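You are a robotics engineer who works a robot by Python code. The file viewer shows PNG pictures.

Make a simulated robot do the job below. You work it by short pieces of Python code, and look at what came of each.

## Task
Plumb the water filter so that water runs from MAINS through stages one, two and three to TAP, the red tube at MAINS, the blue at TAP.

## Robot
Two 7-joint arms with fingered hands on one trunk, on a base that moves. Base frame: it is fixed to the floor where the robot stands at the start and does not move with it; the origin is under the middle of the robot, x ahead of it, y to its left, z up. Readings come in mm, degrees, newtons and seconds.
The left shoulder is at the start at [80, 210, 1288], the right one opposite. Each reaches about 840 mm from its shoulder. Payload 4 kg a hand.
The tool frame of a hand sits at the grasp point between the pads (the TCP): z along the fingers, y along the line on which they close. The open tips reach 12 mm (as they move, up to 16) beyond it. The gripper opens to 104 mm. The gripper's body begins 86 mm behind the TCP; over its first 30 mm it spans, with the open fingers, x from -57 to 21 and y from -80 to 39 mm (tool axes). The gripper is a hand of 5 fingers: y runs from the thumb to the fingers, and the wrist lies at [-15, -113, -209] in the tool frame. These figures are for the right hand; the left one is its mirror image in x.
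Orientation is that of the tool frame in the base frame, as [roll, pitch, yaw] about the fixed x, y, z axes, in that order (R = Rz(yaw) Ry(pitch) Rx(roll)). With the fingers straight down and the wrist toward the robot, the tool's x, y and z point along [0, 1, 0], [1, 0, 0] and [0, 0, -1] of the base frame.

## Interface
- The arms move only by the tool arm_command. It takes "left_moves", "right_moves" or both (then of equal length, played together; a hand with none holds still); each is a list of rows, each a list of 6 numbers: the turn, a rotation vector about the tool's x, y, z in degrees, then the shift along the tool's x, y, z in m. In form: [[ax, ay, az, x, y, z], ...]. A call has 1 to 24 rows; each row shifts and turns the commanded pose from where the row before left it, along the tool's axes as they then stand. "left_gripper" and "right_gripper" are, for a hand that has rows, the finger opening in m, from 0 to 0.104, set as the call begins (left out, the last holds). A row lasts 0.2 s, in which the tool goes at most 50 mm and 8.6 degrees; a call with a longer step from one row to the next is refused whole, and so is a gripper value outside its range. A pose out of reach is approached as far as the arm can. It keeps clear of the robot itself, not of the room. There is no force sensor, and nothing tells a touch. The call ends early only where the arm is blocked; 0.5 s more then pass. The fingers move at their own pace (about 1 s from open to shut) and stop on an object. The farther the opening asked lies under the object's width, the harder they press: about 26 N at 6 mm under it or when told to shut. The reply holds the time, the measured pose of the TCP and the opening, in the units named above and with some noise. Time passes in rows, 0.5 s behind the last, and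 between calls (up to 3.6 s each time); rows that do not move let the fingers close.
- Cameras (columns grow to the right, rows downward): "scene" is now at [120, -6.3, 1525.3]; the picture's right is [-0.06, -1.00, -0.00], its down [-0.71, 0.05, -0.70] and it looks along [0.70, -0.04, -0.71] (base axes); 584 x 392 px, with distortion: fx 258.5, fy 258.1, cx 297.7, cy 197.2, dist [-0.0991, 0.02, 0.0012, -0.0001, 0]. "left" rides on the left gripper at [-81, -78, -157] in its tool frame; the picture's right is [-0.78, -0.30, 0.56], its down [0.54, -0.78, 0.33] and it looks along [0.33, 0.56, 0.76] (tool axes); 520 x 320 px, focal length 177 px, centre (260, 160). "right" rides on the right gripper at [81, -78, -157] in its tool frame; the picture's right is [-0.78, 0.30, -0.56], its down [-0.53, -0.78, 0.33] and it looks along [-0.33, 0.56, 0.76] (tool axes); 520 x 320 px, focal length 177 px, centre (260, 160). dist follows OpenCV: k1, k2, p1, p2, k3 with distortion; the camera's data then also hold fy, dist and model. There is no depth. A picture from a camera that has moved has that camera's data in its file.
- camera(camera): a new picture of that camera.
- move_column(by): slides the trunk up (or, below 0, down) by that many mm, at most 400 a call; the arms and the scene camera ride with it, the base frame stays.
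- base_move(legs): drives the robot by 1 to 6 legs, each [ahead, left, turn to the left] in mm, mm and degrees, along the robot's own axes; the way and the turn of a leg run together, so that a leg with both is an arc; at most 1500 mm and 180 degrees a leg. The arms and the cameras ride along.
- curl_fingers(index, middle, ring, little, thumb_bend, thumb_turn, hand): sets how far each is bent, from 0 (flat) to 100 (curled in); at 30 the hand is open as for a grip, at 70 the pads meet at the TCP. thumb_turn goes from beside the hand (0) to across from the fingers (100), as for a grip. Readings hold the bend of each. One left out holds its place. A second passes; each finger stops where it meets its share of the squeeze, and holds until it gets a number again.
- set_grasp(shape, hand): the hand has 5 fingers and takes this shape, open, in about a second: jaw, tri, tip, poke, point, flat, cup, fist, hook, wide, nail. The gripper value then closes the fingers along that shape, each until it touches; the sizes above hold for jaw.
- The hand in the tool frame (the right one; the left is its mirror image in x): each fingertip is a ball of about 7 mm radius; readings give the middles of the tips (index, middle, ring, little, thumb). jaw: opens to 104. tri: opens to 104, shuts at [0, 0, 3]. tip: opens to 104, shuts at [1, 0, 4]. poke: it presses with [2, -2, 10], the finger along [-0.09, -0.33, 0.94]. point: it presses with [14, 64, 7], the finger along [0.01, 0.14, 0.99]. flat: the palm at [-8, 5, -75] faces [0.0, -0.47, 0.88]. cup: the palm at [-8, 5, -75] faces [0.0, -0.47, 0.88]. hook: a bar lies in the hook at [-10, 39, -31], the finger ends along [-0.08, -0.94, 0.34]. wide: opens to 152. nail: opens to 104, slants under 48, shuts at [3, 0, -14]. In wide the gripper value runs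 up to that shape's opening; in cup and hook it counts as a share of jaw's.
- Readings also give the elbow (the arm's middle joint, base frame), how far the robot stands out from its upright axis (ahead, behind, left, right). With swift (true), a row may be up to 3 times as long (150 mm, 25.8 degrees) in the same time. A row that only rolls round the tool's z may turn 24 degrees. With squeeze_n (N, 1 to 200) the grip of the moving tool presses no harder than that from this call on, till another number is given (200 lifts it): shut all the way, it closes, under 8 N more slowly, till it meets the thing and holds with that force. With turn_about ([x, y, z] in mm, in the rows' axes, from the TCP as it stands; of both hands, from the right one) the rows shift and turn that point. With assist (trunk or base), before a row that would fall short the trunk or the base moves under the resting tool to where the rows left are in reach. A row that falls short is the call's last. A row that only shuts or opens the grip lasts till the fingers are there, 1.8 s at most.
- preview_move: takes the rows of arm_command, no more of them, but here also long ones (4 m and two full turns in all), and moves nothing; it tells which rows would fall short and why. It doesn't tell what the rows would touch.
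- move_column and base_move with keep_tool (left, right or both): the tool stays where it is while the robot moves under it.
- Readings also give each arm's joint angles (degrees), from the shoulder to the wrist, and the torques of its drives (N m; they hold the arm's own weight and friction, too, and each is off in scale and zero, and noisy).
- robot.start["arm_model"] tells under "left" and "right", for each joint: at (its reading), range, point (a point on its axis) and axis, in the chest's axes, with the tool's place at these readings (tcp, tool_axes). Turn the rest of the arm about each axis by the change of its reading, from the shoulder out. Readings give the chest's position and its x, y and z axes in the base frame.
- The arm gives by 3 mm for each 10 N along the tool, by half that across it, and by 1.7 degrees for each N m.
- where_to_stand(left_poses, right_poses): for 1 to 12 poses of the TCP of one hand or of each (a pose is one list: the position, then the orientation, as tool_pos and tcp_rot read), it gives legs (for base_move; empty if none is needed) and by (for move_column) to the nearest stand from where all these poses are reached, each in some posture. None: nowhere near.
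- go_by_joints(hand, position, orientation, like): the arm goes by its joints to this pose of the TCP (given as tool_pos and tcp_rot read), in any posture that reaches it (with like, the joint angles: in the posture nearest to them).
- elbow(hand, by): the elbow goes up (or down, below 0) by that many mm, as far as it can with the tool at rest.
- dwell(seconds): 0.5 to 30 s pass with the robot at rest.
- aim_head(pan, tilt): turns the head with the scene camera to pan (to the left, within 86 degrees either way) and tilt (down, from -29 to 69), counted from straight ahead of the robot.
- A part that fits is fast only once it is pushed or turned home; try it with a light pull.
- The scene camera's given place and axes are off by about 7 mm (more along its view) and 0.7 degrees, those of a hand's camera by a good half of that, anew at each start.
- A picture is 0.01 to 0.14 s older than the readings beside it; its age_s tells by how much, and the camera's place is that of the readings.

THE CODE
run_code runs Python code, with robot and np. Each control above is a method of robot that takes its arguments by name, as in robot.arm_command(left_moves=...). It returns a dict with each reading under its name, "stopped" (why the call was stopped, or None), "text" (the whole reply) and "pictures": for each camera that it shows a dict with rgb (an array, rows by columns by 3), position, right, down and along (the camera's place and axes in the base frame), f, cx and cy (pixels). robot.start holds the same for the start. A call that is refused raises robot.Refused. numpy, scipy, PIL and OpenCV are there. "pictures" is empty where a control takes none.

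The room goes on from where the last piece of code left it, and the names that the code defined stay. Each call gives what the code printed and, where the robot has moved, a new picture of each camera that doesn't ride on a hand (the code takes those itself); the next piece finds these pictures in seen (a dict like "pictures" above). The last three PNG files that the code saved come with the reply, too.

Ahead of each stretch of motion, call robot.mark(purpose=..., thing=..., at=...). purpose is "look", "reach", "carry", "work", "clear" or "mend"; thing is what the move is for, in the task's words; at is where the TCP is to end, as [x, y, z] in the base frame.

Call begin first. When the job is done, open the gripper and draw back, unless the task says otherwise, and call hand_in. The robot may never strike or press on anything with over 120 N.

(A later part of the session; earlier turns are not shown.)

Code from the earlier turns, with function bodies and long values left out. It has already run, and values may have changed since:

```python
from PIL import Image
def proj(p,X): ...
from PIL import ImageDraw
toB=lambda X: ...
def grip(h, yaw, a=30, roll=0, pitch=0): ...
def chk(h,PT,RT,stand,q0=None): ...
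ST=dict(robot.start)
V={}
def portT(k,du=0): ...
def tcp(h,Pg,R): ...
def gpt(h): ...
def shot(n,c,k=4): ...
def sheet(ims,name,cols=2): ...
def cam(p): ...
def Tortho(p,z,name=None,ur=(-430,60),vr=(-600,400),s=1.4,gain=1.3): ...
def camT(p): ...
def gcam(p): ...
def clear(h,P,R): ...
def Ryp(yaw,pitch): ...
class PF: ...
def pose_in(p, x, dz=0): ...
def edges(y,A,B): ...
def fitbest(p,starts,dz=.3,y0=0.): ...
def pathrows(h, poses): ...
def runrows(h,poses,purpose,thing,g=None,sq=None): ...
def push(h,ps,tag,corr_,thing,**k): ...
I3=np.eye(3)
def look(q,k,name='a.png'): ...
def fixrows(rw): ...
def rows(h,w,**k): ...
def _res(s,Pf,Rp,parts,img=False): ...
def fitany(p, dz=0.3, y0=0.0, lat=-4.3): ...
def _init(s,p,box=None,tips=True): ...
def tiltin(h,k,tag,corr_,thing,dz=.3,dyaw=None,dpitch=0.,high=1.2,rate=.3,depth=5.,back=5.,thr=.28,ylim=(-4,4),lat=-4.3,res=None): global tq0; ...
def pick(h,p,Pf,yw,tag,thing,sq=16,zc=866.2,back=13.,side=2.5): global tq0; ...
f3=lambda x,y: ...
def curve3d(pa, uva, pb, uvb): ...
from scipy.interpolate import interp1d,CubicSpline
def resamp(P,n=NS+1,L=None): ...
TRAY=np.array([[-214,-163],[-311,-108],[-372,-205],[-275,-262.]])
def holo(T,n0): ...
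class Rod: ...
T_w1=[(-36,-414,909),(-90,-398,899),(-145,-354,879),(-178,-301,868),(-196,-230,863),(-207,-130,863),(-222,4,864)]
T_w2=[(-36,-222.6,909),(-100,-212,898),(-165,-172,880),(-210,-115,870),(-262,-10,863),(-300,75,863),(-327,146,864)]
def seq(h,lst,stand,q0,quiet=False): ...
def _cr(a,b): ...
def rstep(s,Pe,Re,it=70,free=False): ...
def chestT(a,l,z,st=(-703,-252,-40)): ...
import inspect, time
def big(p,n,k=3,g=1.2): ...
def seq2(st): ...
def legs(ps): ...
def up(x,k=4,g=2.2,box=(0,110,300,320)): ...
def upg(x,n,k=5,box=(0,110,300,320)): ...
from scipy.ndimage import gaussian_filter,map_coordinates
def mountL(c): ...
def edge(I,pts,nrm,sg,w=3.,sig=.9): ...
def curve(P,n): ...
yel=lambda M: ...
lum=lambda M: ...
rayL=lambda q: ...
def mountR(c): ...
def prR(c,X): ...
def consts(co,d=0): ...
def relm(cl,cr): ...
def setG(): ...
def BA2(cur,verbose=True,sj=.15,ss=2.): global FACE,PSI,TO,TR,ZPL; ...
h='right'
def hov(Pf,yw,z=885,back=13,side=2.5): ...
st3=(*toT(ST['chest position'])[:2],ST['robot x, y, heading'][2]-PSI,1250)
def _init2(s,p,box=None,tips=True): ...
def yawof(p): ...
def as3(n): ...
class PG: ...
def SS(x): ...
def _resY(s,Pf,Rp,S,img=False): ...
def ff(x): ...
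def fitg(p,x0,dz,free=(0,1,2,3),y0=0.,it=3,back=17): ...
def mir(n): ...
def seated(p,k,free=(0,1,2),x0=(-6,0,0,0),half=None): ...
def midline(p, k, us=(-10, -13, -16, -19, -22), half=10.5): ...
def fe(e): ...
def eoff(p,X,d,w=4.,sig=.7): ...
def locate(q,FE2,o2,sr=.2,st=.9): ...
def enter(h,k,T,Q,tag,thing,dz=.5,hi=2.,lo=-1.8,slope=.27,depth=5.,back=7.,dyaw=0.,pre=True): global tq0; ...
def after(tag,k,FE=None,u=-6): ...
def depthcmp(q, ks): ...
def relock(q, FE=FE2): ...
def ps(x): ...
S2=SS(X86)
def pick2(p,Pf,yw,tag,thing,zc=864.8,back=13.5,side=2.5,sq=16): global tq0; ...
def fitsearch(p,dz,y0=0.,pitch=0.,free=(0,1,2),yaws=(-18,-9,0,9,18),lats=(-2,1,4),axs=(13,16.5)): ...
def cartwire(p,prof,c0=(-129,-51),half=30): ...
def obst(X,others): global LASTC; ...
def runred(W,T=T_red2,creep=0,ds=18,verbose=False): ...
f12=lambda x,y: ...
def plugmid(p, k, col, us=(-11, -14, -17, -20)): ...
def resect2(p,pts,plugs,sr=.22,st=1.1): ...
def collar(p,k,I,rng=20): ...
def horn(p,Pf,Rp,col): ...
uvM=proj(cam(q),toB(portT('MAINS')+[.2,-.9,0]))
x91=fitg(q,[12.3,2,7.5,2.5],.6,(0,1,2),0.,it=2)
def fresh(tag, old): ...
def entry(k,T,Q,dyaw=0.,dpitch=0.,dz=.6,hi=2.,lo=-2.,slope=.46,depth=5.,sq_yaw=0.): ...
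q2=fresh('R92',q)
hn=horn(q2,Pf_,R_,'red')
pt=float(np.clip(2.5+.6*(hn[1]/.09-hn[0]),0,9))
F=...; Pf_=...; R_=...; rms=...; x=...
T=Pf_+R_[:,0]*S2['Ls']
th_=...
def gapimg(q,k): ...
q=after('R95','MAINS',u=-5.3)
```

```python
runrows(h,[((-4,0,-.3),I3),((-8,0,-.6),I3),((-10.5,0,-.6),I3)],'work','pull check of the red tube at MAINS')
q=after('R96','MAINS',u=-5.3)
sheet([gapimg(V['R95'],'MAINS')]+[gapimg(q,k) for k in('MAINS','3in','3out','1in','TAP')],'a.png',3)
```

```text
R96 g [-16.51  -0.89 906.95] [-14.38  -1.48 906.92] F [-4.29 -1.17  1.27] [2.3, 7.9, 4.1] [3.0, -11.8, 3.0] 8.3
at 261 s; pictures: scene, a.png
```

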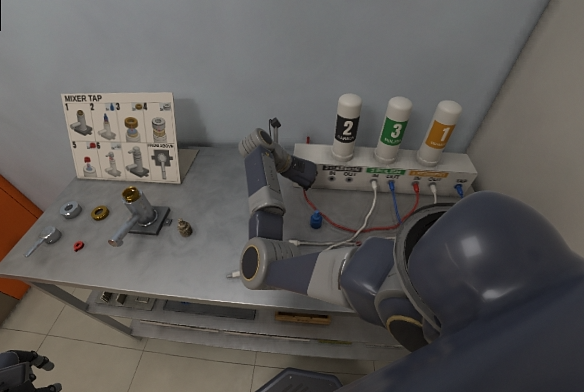

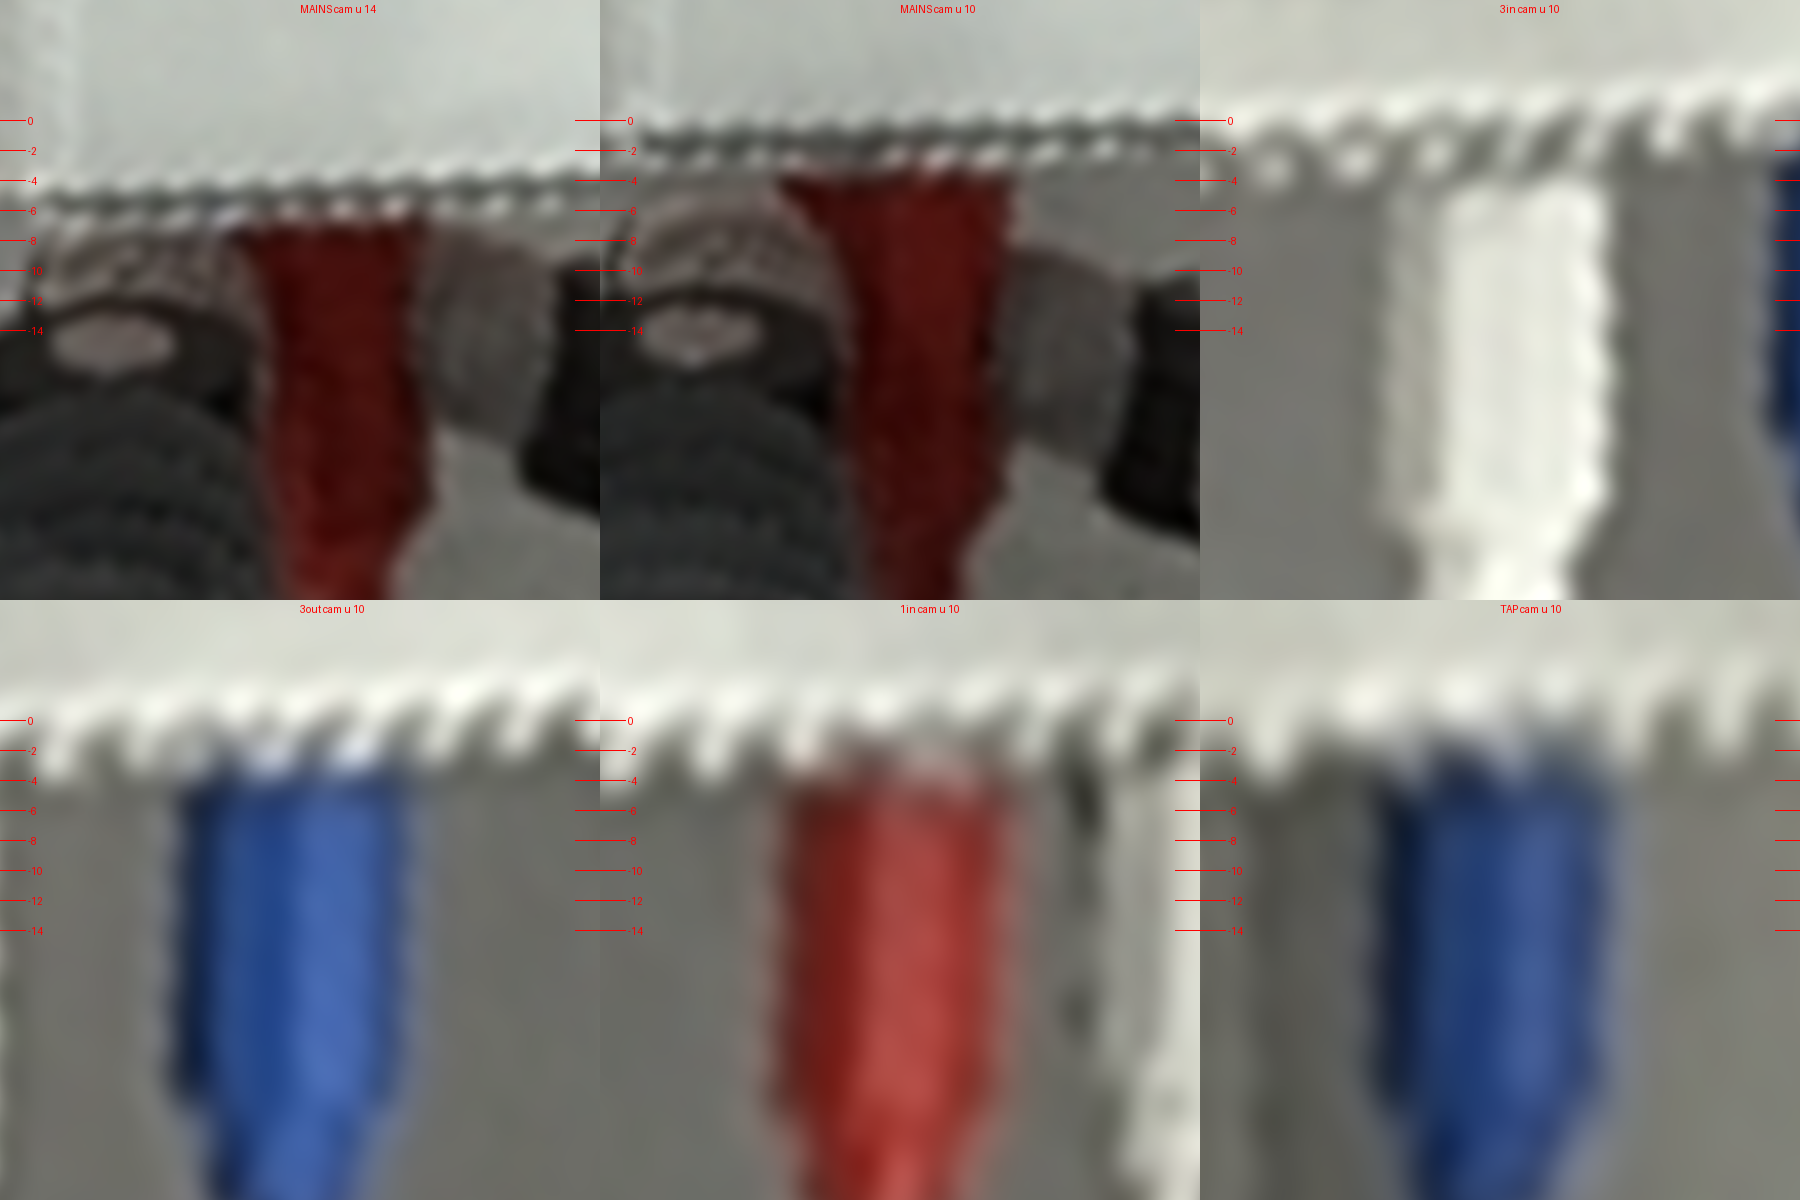

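```python
s=shot('S96','scene',3);big(s,'b.png');Tortho(s,865,'c.png',ur=(-400,40),vr=(-330,260),s=2.4)
CX,CY=-149.,-44.
Xr=np.array([[-36,-357,908],[-85,-345,899],[-135,-305,878],[-166,-235,865],[-170,-160,864],[-150,-100,874],[-122,-50,888],[-85,-12,901],[-36,0,908]],float)
r2=Rod(T_w2,[Xr,T_w1]);print(r2.L0)
Wa=[(-331,160,868,112,0),(-330,158,900,112,6),(-315,140,1000,112,26),(-300,95,1100,105,42),(-260,20,1160,85,52),(-190,-60,1160,55,50),(-130,-115,1080,25,32),(-85,-140,970,6,14),(-50,-143,908,0,6),(-21,-143,908,0,0)]
r2.run(Wa,ds=35);r2.plot('a.png',2)
```

```text
505.3121556058336
[-331.  160.  868.  112.    0.] tw   11 pitchM  -4.2 yawM  -2.2 twM   0.8 F [ -88.   55. -114.] cart 0 stem 0 tray 0
[-330.  158.  902.  112.    6.] tw   11 pitchM  -9.1 yawM  -1.8 twM   0.8 F [  -5.  -52. -193.] cart 0 stem 0 tray 0
[-325.  152.  936.  112.   13.] tw   10 pitchM -11.0 yawM  -2.8 twM   0.7 F [ -33.  -14. -211.] cart 0 stem 0 tray 0
[-320.  146.  969.  112.   20.] tw    9 pitchM -10.7 yawM  -3.3 twM   0.6 F [ -23.  -63. -237.] cart 0 stem 0 tray 0
[-315.  139. 1003.  112.   26.] tw    7 pitchM -10.7 yawM  -1.3 twM   0.5 F [  10.  -86. -271.] cart 0 stem 0 tray 0
[-310.  125. 1034.  110.   31.] tw    4 pitchM -11.3 yawM   0.0 twM   0.3 F [  19.  -75. -296.] cart 0 stem 0 tray 0
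[-305.  111. 1065.  107.   36.] tw   -2 pitchM -10.8 yawM   0.4 twM  -0.1 F [  16.  -70. -306.] cart 0 stem 0 tray 0
[-301.   97. 1096.  105.   41.] tw   -8 pitchM  -9.8 yawM   0.8 twM  -0.5 F [  18.  -72. -318.] cart 0 stem 0 tray 0
[-289.   73. 1117.   99.   45.] tw  -15 pitchM -11.0 yawM   0.5 twM  -1.0 F [  -4.  -38. -312.] cart 0 stem 0 tray 0
[-275.   49. 1137.   93.   48.] tw  -24 pitchM -11.7 yawM  -0.0 twM  -1.7 F [ -22.  -12. -306.] cart 0 stem 0 tray 0
[-262.   24. 1157.   86.   51.] tw  -35 pitchM -12.0 yawM  -0.7 twM  -2.4 F [ -34.    6. -302.] cart 0 stem 0 tray 0
[-241.   -2. 1160.   77.   51.] tw  -45 pitchM -13.4 yawM  -2.9 twM  -3.1 F [ -56.   37. -285.] cart 0 stem 0 tray 0
[-218.  -28. 1160.   67.   51.] tw  -56 pitchM -14.7 yawM  -5.1 twM  -3.8 F [ -71.   68. -268.] cart 0 stem 0 tray 13
[-196.  -54. 1160.   57.   50.] tw  -66 pitchM -15.4 yawM  -7.0 twM  -4.5 F [ -76.   92. -260.] cart 0 stem 0 tray 64
[-176.  -73. 1142.   48.   46.] tw  -76 pitchM -16.0 yawM -11.8 twM  -5.2 F [ -79.  150. -174.] cart 0 stem 0 tray 95
[-158.  -89. 1118.   39.   40.] tw  -90 pitchM -13.3 yawM -17.7 twM  -6.2 F [-62. 203. -45.] cart 0 stem 0 tray 187
[-140. -106. 1093.   30.   35.] tw -101 pitchM -10.3 yawM -21.7 twM  -7.0 F [-39. 233.  13.] cart 0 stem 0 tray 258
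[-124. -118. 1066.   23.   30.] tw -110 pitchM  -6.5 yawM -24.7 twM  -7.6 F [-20. 256.  51.] cart 0 stem 0 tray 280
[-112. -125. 1035.   17.   25.] tw -107 pitchM  -3.9 yawM -28.2 twM  -7.4 F [ 21. 291.  82.] cart 0 stem 0 tray 351
[ -99. -132. 1004.   12.   20.] tw  -97 pitchM  -1.5 yawM -31.5 twM  -6.7 F [ 88. 322. 104.] cart 0 stem 0 tray 399
[ -86. -139.  973.    6.   14.] tw  -77 pitchM  -1.0 yawM -34.8 twM  -5.3 F [175. 350.  87.] cart 0 stem 0 tray 444
[ -70. -141.  943.    3.   10.] tw  -42 pitchM  -4.4 yawM -37.0 twM  -2.9 F [248. 365.   6.] cart 0 stem 0 tray 507
[ -53. -143.  913.    0.    7.] tw   -8 pitchM  -7.5 yawM -36.5 twM  -0.5 F [298. 345. -78.] cart 0 stem 0 tray 589
[ -21. -143.  908.    0.    0.] tw   -8 pitchM  -8.3 yawM -31.3 twM  -0.6 F [ 233.  302. -105.] cart 0 stem 0 tray 624
at 261 s; pictures: b.png, c.png, a.png
```

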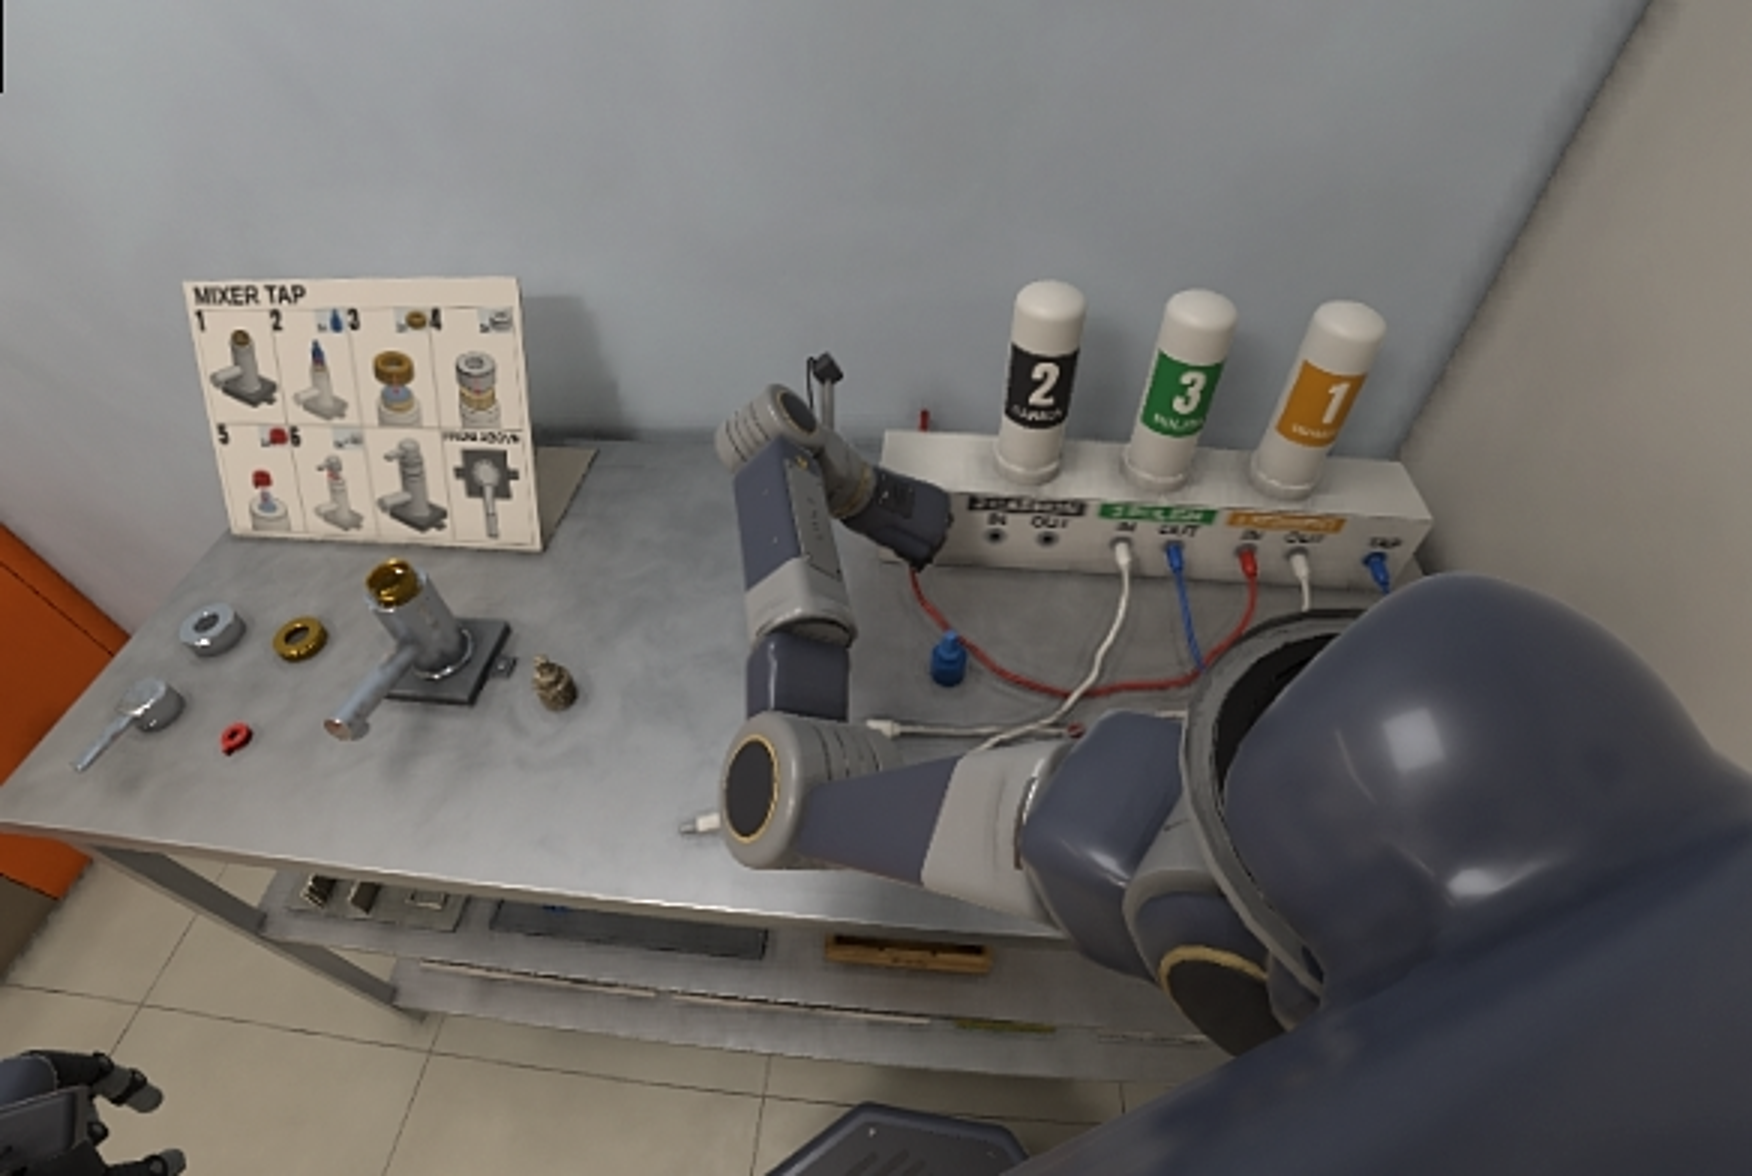

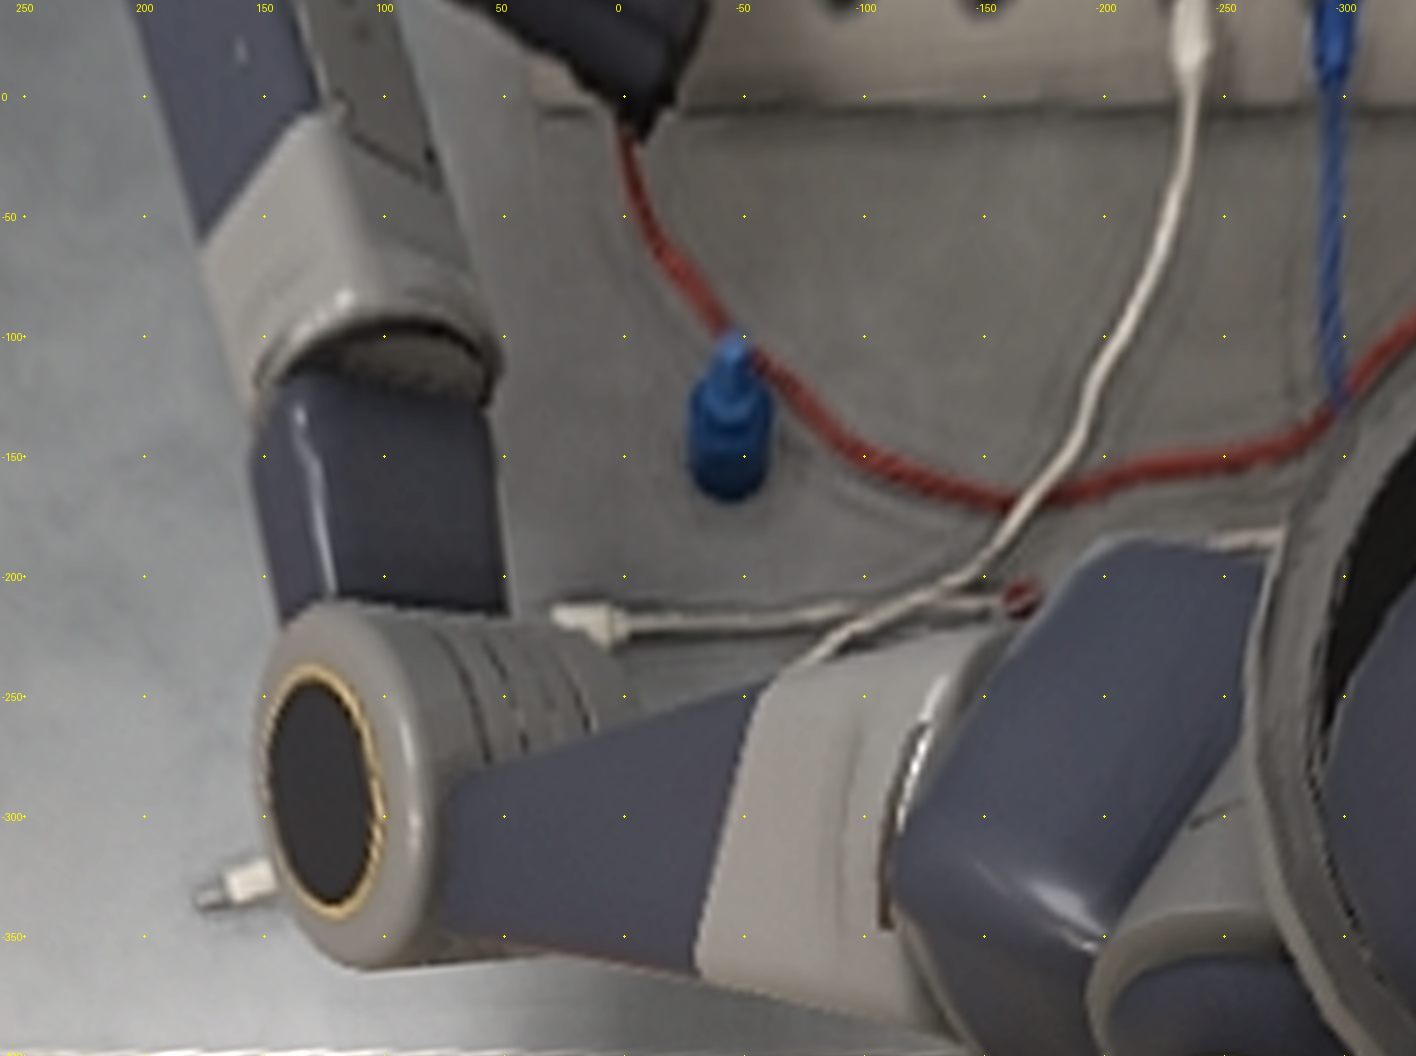

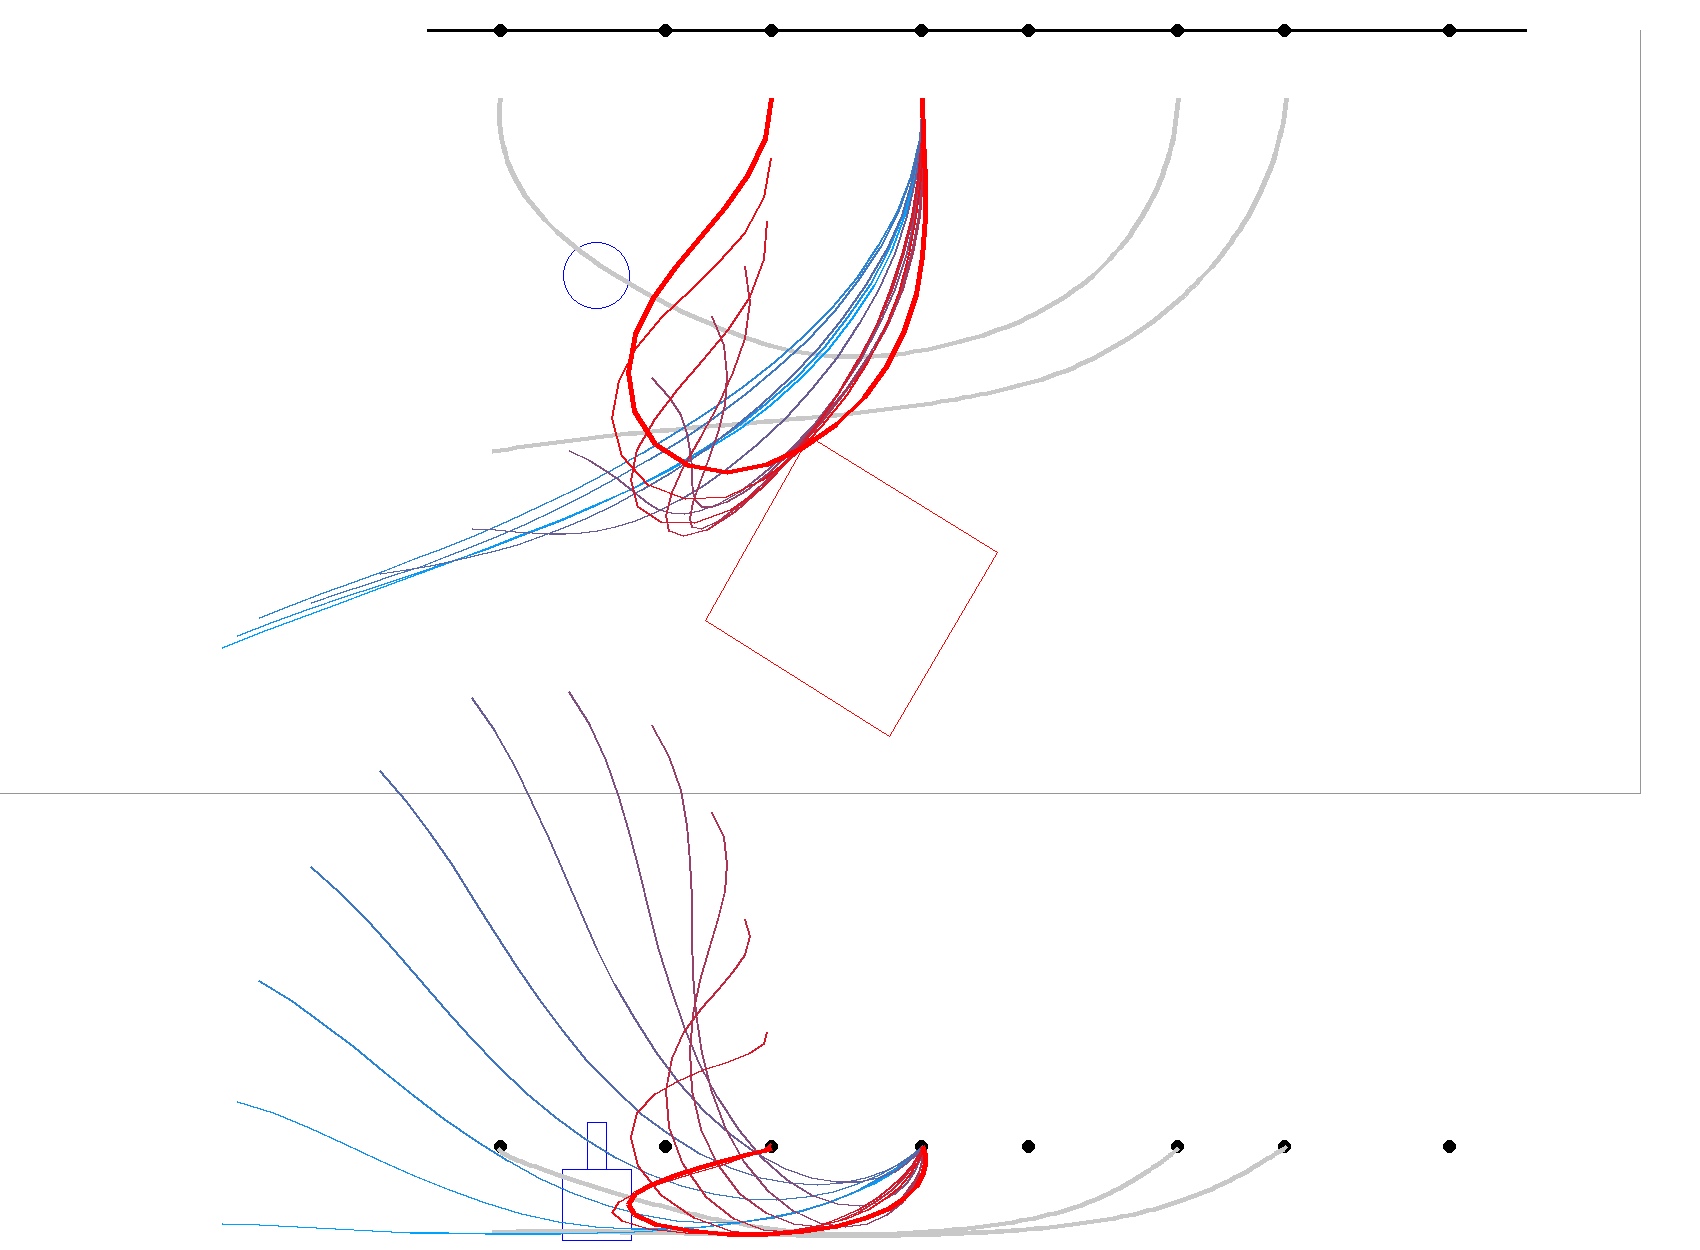

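```python
def trayd(Y):
    e=np.roll(TRAY,-1,0)-TRAY;nn=np.c_[e[:,1],-e[:,0]]/np.linalg.norm(e,axis=1)[:,None];nn*=np.sign(np.sum(nn*(TRAY-TRAY.mean(0)),1))[:,None];return (Y[:,:2]@nn.T-np.sum(nn*TRAY,1)).max(1)
def sim(T,others,W,ds=30,show=True):
    r=Rod(T,others);W=np.array(W,float);L=np.r_[0,np.cumsum(np.maximum(np.linalg.norm(np.diff(W[:,:3],axis=0),axis=1),3*np.abs(np.diff(W[:,3]))))]
    for x in interp1d(L,W,axis=0)(np.linspace(0,L[-1],int(L[-1]/ds)+2)):
        Re=Ryp(x[3],x[4]);r.step(x[:3]-15*Re[:,0],Re);hh=r.hist[-1];Y=resamp(r.X,200)[0];d=trayd(Y);m=d<4;r.f(r.X[1:-1].ravel())
        hh['x']=x;hh['td']=d.min();hh['tz']=Y[m,2].min() if m.any() else np.nan;hh['cF']=np.linalg.norm(LASTC[0][:2])
        if show: print(np.round(x),'pM %5.1f yM %5.1f tw %4.0f'%(hh['pitchM']/1e3,hh['yawM']/1e3,hh['tw']),'F',np.round(hh['F']),'tray %3.0f in %3.0f z %3.0f cart %.0f'%(hh['tray'],-d.min(),hh['tz'],hh['cF']))
    return r
Wb=[(-331,160,868,112,0),(-330,158,900,112,6),(-312,140,1005,112,28),(-280,95,1120,104,46),(-215,10,1215,80,58),(-140,-110,1240,35,48),(-125,-165,1170,5,28),(-105,-165,1060,0,12),(-75,-150,960,0,6),(-50,-143,908,0,6),(-21,-143,908,0,0)]
t0=time.time();r2=sim(T_w2,[Xr,T_w1],Wb);r2.plot('a.png',2);print(time.time()-t0)
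def ikpath(W,rolls=None,q0=None):
    q=np.array(q0 if q0 is not None else [-30,10,20,110,-20,-75,40.])
    for i,w in enumerate(W):
        Rg=grip(h,w[3],7,0 if rolls is None else rolls[i],w[4]);q,e,pts=chk(h,tcp(h,w[:3],Rg),Rg,st3,q);print(w,'e %.1f'%e,np.round(q),'elb',np.round(pts[3]),'wr',np.round(pts[5]),'clr',clear(h,np.array(w[:3],float),Rg))
ikpath(Wb)
```

```text
[-331.  160.  868.  112.    0.] pM  -4.2 yM  -2.2 tw   11 F [ -88.   55. -114.] tray   0 in -20 z nan cart 0
[-330.  158.  898.  112.    6.] pM  -8.7 yM  -1.7 tw   11 F [  -4.  -50. -186.] tray   0 in -21 z nan cart 0
[-325.  153.  926.  112.   12.] pM -10.6 yM  -2.8 tw   11 F [ -29.  -24. -209.] tray   0 in -22 z nan cart 0
[-321.  149.  955.  112.   18.] pM -10.6 yM  -3.5 tw   10 F [  41. -225. -302.] tray   0 in -24 z nan cart 0
[-316.  144.  984.  112.   24.] pM -10.3 yM  -2.6 tw    9 F [ -13.  -63. -243.] tray   0 in -28 z nan cart 0
[-310.  137. 1012.  111.   29.] pM -10.3 yM  -0.9 tw    7 F [  21. -103. -291.] tray   0 in -34 z nan cart 0
[-303.  127. 1039.  110.   33.] pM -10.6 yM  -0.5 tw    4 F [  15.  -80. -297.] tray   0 in -33 z nan cart 0
[-295.  116. 1066.  108.   38.] pM -10.3 yM  -0.4 tw    1 F [  10.  -73. -305.] tray   0 in -32 z nan cart 0
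[-288.  106. 1093.  106.   42.] pM  -9.7 yM  -0.3 tw   -4 F [   8.  -72. -315.] tray   0 in -32 z nan cart 0
[-280.   95. 1119.  104.   46.] pM  -8.7 yM   0.0 tw   -9 F [   9.  -75. -327.] tray   0 in -32 z nan cart 0
[-267.   78. 1139.   99.   48.] pM  -9.7 yM  -0.2 tw  -15 F [  -7.  -49. -324.] tray   0 in -29 z nan cart 0
[-253.   60. 1159.   94.   51.] pM -10.3 yM  -0.6 tw  -22 F [ -20.  -30. -322.] tray   0 in -27 z nan cart 0
[-240.   43. 1179.   89.   53.] pM -10.5 yM  -1.0 tw  -29 F [ -29.  -17. -322.] tray   0 in -25 z nan cart 0
[-226.   25. 1198.   84.   56.] pM -10.4 yM  -1.4 tw  -37 F [ -35.   -7. -324.] tray   0 in -24 z nan cart 0
[-213.    6. 1216.   79.   58.] pM -10.5 yM  -1.9 tw  -46 F [ -42.    3. -324.] tray   0 in -22 z nan cart 0
[-197.  -19. 1221.   69.   56.] pM -12.2 yM  -3.3 tw  -59 F [ -56.   29. -308.] tray   0 in -15 z nan cart 0
[-182.  -43. 1226.   60.   54.] pM -13.1 yM  -4.5 tw  -73 F [ -65.   47. -296.] tray   0 in -10 z nan cart 0
[-166.  -68. 1231.   51.   51.] pM -13.5 yM  -5.4 tw  -87 F [ -72.   59. -288.] tray   0 in  -4 z nan cart 0
[-151.  -93. 1236.   41.   49.] pM -13.5 yM  -6.0 tw -102 F [ -76.   68. -282.] tray   0 in   1 z 944 cart 0
[-138. -116. 1233.   32.   46.] pM -13.6 yM  -6.3 tw -116 F [ -79.   77. -274.] tray   0 in   7 z 946 cart 0
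[-134. -134. 1210.   22.   39.] pM -14.4 yM  -6.1 tw -128 F [ -81.   88. -261.] tray   0 in  16 z 932 cart 0
[-129. -152. 1187.   12.   33.] pM -15.2 yM  -5.4 tw -138 F [ -82.   96. -253.] tray   0 in  23 z 920 cart 0
[-124. -165. 1162.    5.   27.] pM -15.9 yM  -4.8 tw -143 F [ -82.  105. -245.] tray   0 in  27 z 907 cart 0
[-118. -165. 1133.    3.   23.] pM -16.4 yM  -5.4 tw -138 F [ -87.  117. -236.] tray   0 in  29 z 890 cart 0
[-113. -165. 1104.    2.   18.] pM -12.7 yM  -5.8 tw -133 F [ -76.  128. -159.] tray   0 in  37 z 888 cart 0
[-108. -165. 1075.    1.   14.] pM -10.2 yM  -6.1 tw -124 F [ -65.  144. -116.] tray   0 in  41 z 888 cart 0
[-101. -163. 1046.    0.   11.] pM  -9.2 yM  -5.4 tw -110 F [ -64.  149. -108.] tray  32 in  37 z 886 cart 0
[ -92. -159. 1018.    0.    9.] pM  -7.5 yM  -6.2 tw  -92 F [-58. 166. -99.] tray  35 in  35 z 886 cart 0
[ -84. -154.  990.    0.    8.] pM  -6.6 yM  -8.7 tw  -70 F [-45. 198. -99.] tray   6 in  37 z 887 cart 0
[ -76. -150.  962.    0.    6.] pM  -6.9 yM -10.2 tw  -45 F [ -38.  216. -120.] tray   0 in  37 z 888 cart 0
[ -63. -147.  935.    0.    6.] pM  -7.0 yM -10.8 tw  -18 F [ -35.  218. -146.] tray  17 in  34 z 890 cart 0
[ -50. -143.  909.    0.    6.] pM  -3.7 yM -12.6 tw    0 F [ -19.  225. -127.] tray   0 in  34 z 891 cart 0
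[ -21. -143.  908.    0.    0.] pM  -7.9 yM -15.4 tw    0 F [   0.  229. -156.] tray   0 in  26 z 891 cart 0
9.737267971038818
(-331, 160, 868, 112, 0) e 0.0 [-40.   0.  10. 111. -23. -82.  48.] elb [-513. -178.  950.] wr [-422.   78. 1079.] clr 486.9
(-330, 158, 900, 112, 6) e 0.0 [-38.  -1.  12. 118. -17. -82.  46.] elb [-514. -181.  950.] wr [-413.   55. 1106.] clr 470.5
(-312, 140, 1005, 112, 28) e 0.0 [-26.   1.  24. 132.  12. -86.  37.] elb [-517. -166.  950.] wr [-368.  -30. 1172.] clr 401.3
(-280, 95, 1120, 104, 46) e 0.0 [ -11.   18.   36.  140.   32. -105.   40.] elb [-466.  -91.  961.] wr [-348. -109. 1237.] clr 359.1
(-215, 10, 1215, 80, 58) e 0.1 [  33.   35.   11.  144.   39. -112.   68.] elb [-354. -137.  992.] wr [-363. -169. 1291.] clr 324.5
(-140, -110, 1240, 35, 48) e 0.0 [  -5.   61.   27.  137.  -48. -112.   38.] elb [-333.   24. 1088.] wr [-358. -122. 1350.] clr 269.5
(-125, -165, 1170, 5, 28) e 0.0 [  -2.   52.   22.  119.  -74. -112.   56.] elb [-345.   -3. 1051.] wr [-271.  -62. 1337.] clr 167.9
(-105, -165, 1060, 0, 12) e 0.0 [  -2.   43.   29.  105.  -69. -112.   68.] elb [-371.  -24. 1019.] wr [-190.  -50. 1258.] clr 89.3
(-75, -150, 960, 0, 6) e 0.0 [  -3.   37.   34.   90.  -62. -104.   81.] elb [-391.  -37. 1002.] wr [-139.  -35. 1166.] clr 49.5
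(-50, -143, 908, 0, 6) e 0.0 [ -2.  36.  36.  79. -60. -97.  90.] elb [-391.  -42.  999.] wr [-114.  -28. 1114.] clr 34.3
(-21, -143, 908, 0, 0) e 0.0 [  5.  45.  35.  66. -62. -98.  88.] elb [-349.  -34. 1027.] wr [ -63.  -28. 1119.] clr 11.9
at 261 s; pictures: a.png
```

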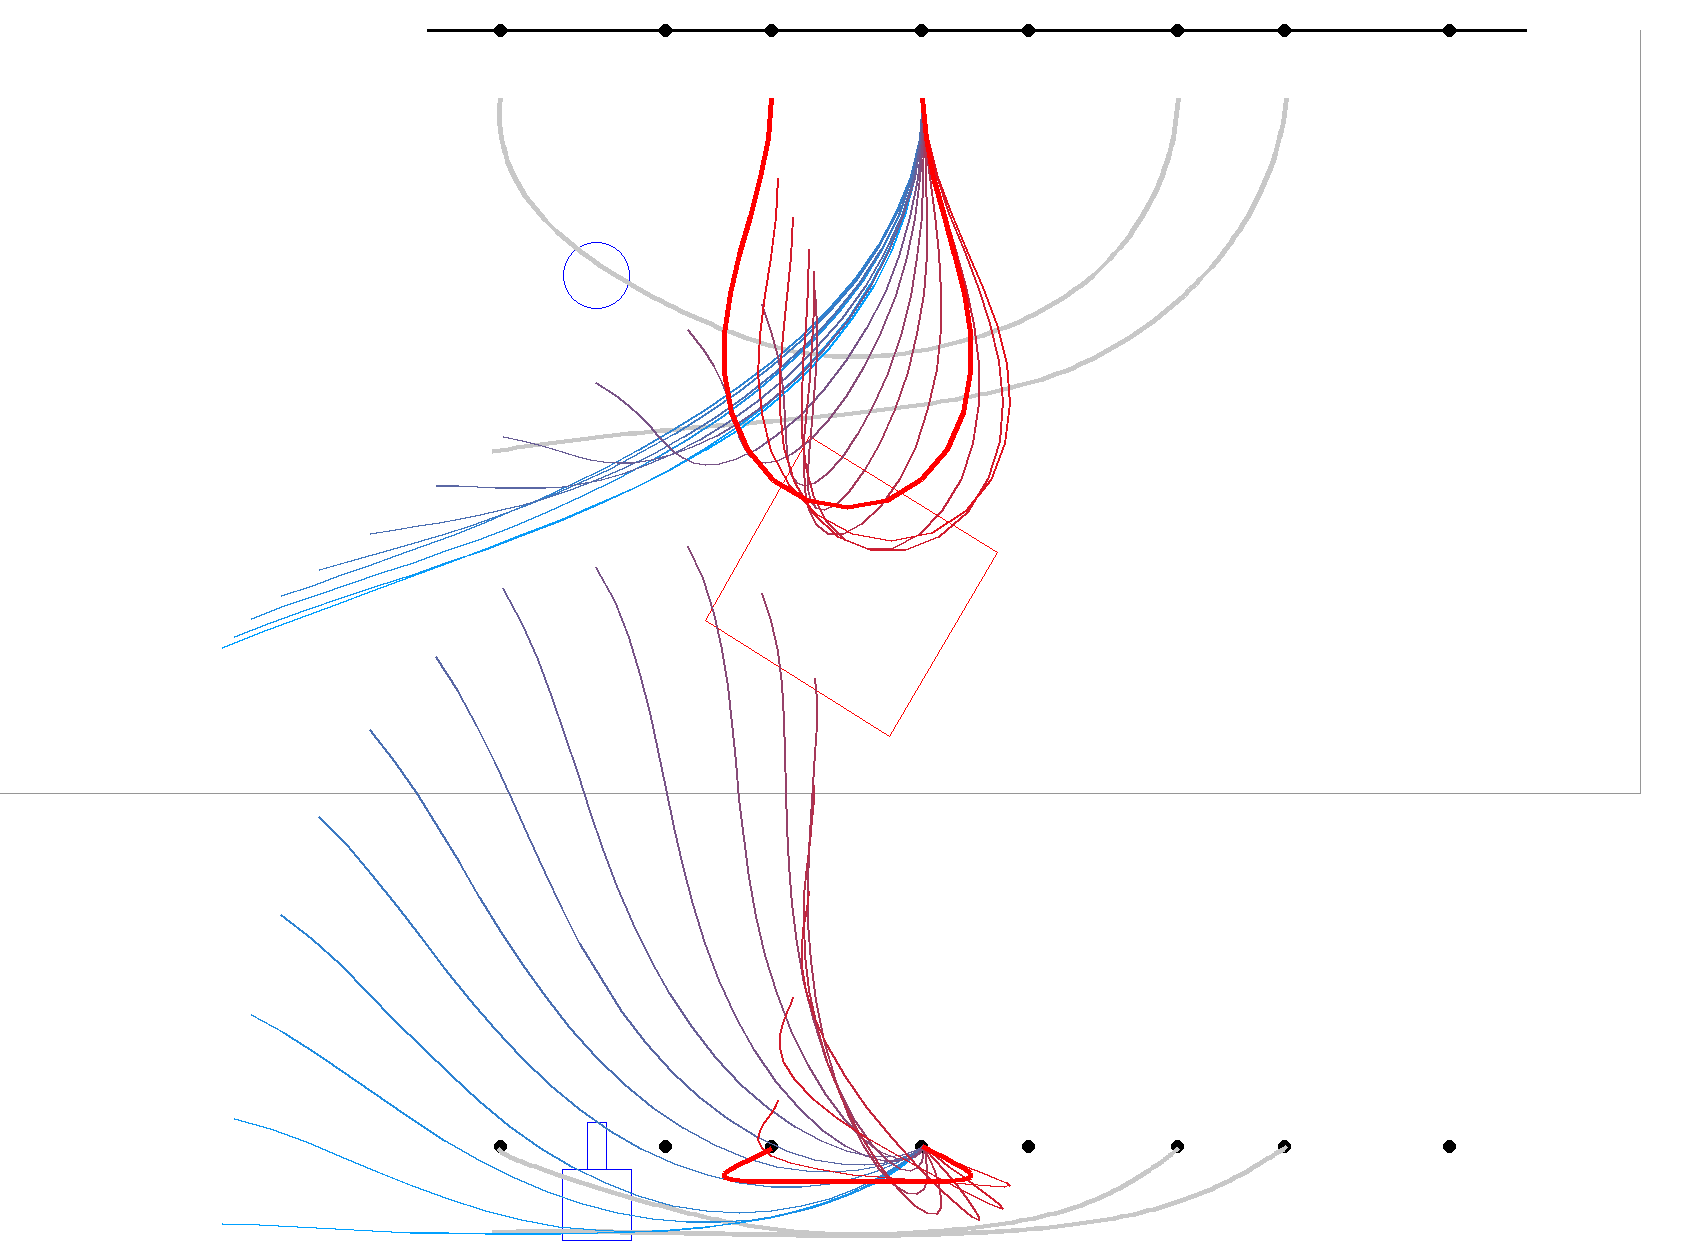

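```python
Wc=[(-331,160,868,112,0),(-328,159,900,111,6),(-298,158,990,106,26),(-235,130,1095,94,47),(-160,40,1180,68,58),(-112,-85,1205,30,54),(-108,-160,1150,4,34),(-98,-163,1050,0,15),(-74,-150,960,0,8),(-50,-144,906,0,9),(-21,-143,908,0,0)]
r2=sim(T_w2,[Xr,T_w1],Wc,ds=36);r2.plot('a.png',2);ikpath(Wc,rolls=[0,0,0,0,0,0,0,-2,-4,-4,-4])
for ro in(0,-4,-8): print(ro,[clear(h,np.array([u,-145,907.]),grip(h,0,a,ro)) for u,a in((-46,16),(-33,18),(-15,20),(-13,16))],[clear(h,np.array([u,-89,907.]),grip(h,0,a,ro)) for u,a in((-46,16),(-33,18),(-15,20))])
```

```text
[-331.  160.  868.  112.    0.] pM  -4.2 yM  -2.2 tw   11 F [ -88.   55. -114.] tray   0 in -20 z nan cart 0
[-327.  159.  903.  111.    7.] pM  -9.0 yM  -2.4 tw   11 F [ -16.  -97. -198.] tray   0 in -22 z nan cart 0
[-316.  159.  936.  109.   14.] pM  -9.2 yM  -3.7 tw    9 F [ -26. -120. -227.] tray   0 in -26 z nan cart 0
[-305.  158.  969.  107.   21.] pM  -9.0 yM  -1.8 tw    7 F [  -7. -103. -242.] tray   0 in -31 z nan cart 0
[-292.  155. 1001.  105.   28.] pM  -9.0 yM   0.3 tw    6 F [  27. -135. -291.] tray   0 in -39 z nan cart 0
[-274.  147. 1030.  101.   34.] pM  -8.9 yM   0.3 tw    3 F [  14. -106. -298.] tray   0 in -39 z nan cart 0
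[-256.  140. 1059.   98.   40.] pM  -8.1 yM   0.3 tw   -0 F [   6.  -96. -306.] tray   0 in -39 z nan cart 0
[-239.  132. 1089.   95.   46.] pM  -6.8 yM   0.3 tw   -4 F [   1.  -95. -317.] tray   0 in -41 z nan cart 0
[-221.  113. 1111.   89.   49.] pM  -7.9 yM  -0.2 tw   -9 F [ -16.  -59. -315.] tray   0 in -39 z nan cart 0
[-203.   91. 1132.   83.   52.] pM  -9.0 yM  -1.1 tw  -15 F [ -32.  -27. -311.] tray   0 in -36 z nan cart 0
[-185.   70. 1152.   77.   54.] pM  -9.5 yM  -2.1 tw  -22 F [ -44.   -5. -308.] tray   0 in -35 z nan cart 0
[-166.   48. 1173.   70.   57.] pM  -9.5 yM  -3.1 tw  -30 F [ -52.   12. -307.] tray   0 in -34 z nan cart 0
[-152.   19. 1184.   62.   57.] pM -10.3 yM  -4.5 tw  -41 F [ -61.   38. -297.] tray   0 in -30 z nan cart 0
[-140.  -13. 1191.   52.   56.] pM -11.0 yM  -6.1 tw  -55 F [ -69.   63. -285.] tray   0 in -24 z nan cart 0
[-127.  -45. 1197.   42.   55.] pM -10.9 yM  -7.5 tw  -69 F [ -76.   81. -274.] tray   0 in -19 z nan cart 0
[-115.  -77. 1203.   32.   54.] pM -10.2 yM  -8.6 tw  -85 F [ -81.   94. -265.] tray   0 in -15 z nan cart 0
[-111. -106. 1189.   23.   48.] pM -10.6 yM  -9.1 tw -101 F [ -86.  109. -252.] tray   0 in  -4 z nan cart 0
[-109. -134. 1169.   13.   41.] pM -11.3 yM  -8.7 tw -116 F [ -89.  119. -241.] tray   0 in   7 z 899 cart 0
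[-108. -160. 1147.    4.   33.] pM -12.2 yM  -7.6 tw -129 F [ -92.  126. -233.] tray   0 in  16 z 890 cart 0
[-104. -161. 1112.    2.   27.] pM  -9.5 yM  -7.8 tw -126 F [ -78.  136. -152.] tray   2 in  30 z 886 cart 0
[-101. -162. 1077.    1.   20.] pM  -7.5 yM  -7.7 tw -118 F [ -65.  152. -105.] tray   0 in  38 z 886 cart 0
[ -96. -162. 1043.    0.   14.] pM  -7.1 yM  -6.7 tw -104 F [-61. 160. -96.] tray  25 in  36 z 886 cart 0
[ -87. -157. 1009.    0.   12.] pM  -5.8 yM  -9.0 tw  -80 F [-47. 194. -91.] tray   0 in  38 z 888 cart 0
[ -78. -152.  976.    0.    9.] pM  -5.7 yM  -7.8 tw  -57 F [ -52.  190. -109.] tray  45 in  31 z 888 cart 0
[ -67. -148.  943.    0.    8.] pM  -6.3 yM -11.0 tw  -22 F [ -34.  222. -139.] tray   8 in  35 z 889 cart 0
[ -52. -145.  911.    0.    9.] pM  -2.3 yM -12.5 tw    0 F [ -20.  226. -118.] tray   0 in  34 z 891 cart 0
[ -21. -143.  908.    0.    0.] pM  -7.9 yM -15.4 tw    0 F [   0.  229. -156.] tray   0 in  26 z 891 cart 0
(-331, 160, 868, 112, 0) e 0.0 [-40.   0.  10. 111. -23. -82.  48.] elb [-513. -178.  950.] wr [-422.   78. 1079.] clr 486.9
(-328, 159, 900, 111, 6) e 0.0 [-38.  -0.  12. 117. -18. -83.  47.] elb [-514. -179.  950.] wr [-413.   58. 1106.] clr 470.8
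(-298, 158, 990, 106, 26) e 0.0 [-30.   3.  20. 128.   1. -83.  45.] elb [-513. -160.  950.] wr [-373.    1. 1162.] clr 412.0
(-235, 130, 1095, 94, 47) e 0.0 [-19.  13.  31. 133.  16. -86.  49.] elb [-489. -112.  954.] wr [-337.  -61. 1208.] clr 346.8
(-160, 40, 1180, 68, 58) e 0.0 [-11.  27.  35. 139.   3. -93.  57.] elb [-440.  -58.  976.] wr [-342. -104. 1256.] clr 296.6
(-112, -85, 1205, 30, 54) e 0.0 [ -9.  39.  25. 136. -42. -97.  65.] elb [-397.  -23. 1006.] wr [-339.  -83. 1295.] clr 257.6
(-108, -160, 1150, 4, 34) e 0.0 [  -4.   44.   23.  120.  -68. -106.   68.] elb [-372.  -19. 1022.] wr [-269.  -56. 1302.] clr 169.7
(-98, -163, 1050, 0, 15) e 0.0 [  -3.   39.   28.  104.  -68. -109.   74.] elb [-383.  -34. 1007.] wr [-192.  -41. 1239.] clr 93.9
(-74, -150, 960, 0, 8) e 0.0 [  -3.   35.   31.   89.  -64. -104.   85.] elb [-397.  -44.  995.] wr [-144.  -20. 1155.] clr 60.3
(-50, -144, 906, 0, 9) e 0.0 [ -2.  33.  32.  79. -61. -96.  95.] elb [-401.  -50.  991.] wr [-123.  -14. 1100.] clr 48.7
(-21, -143, 908, 0, 0) e 0.0 [  5.  44.  32.  64. -64. -98.  90.] elb [-350.  -37. 1025.] wr [ -63.  -13. 1111.] clr 24.2
0 [np.float64(37.2), np.float64(32.6), np.float64(25.0), np.float64(16.6)] [np.float64(81.6), np.float64(78.6), np.float64(73.9)]
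-4 [np.float64(46.4), np.float64(42.3), np.float64(35.7), np.float64(28.3)] [np.float64(93.1), np.float64(90.4), np.float64(86.2)]
-8 [np.float64(56.0), np.float64(52.4), np.float64(46.5), np.float64(40.0)] [np.float64(104.3), np.float64(102.0), np.float64(98.1)]
at 261 s; pictures: a.png
```

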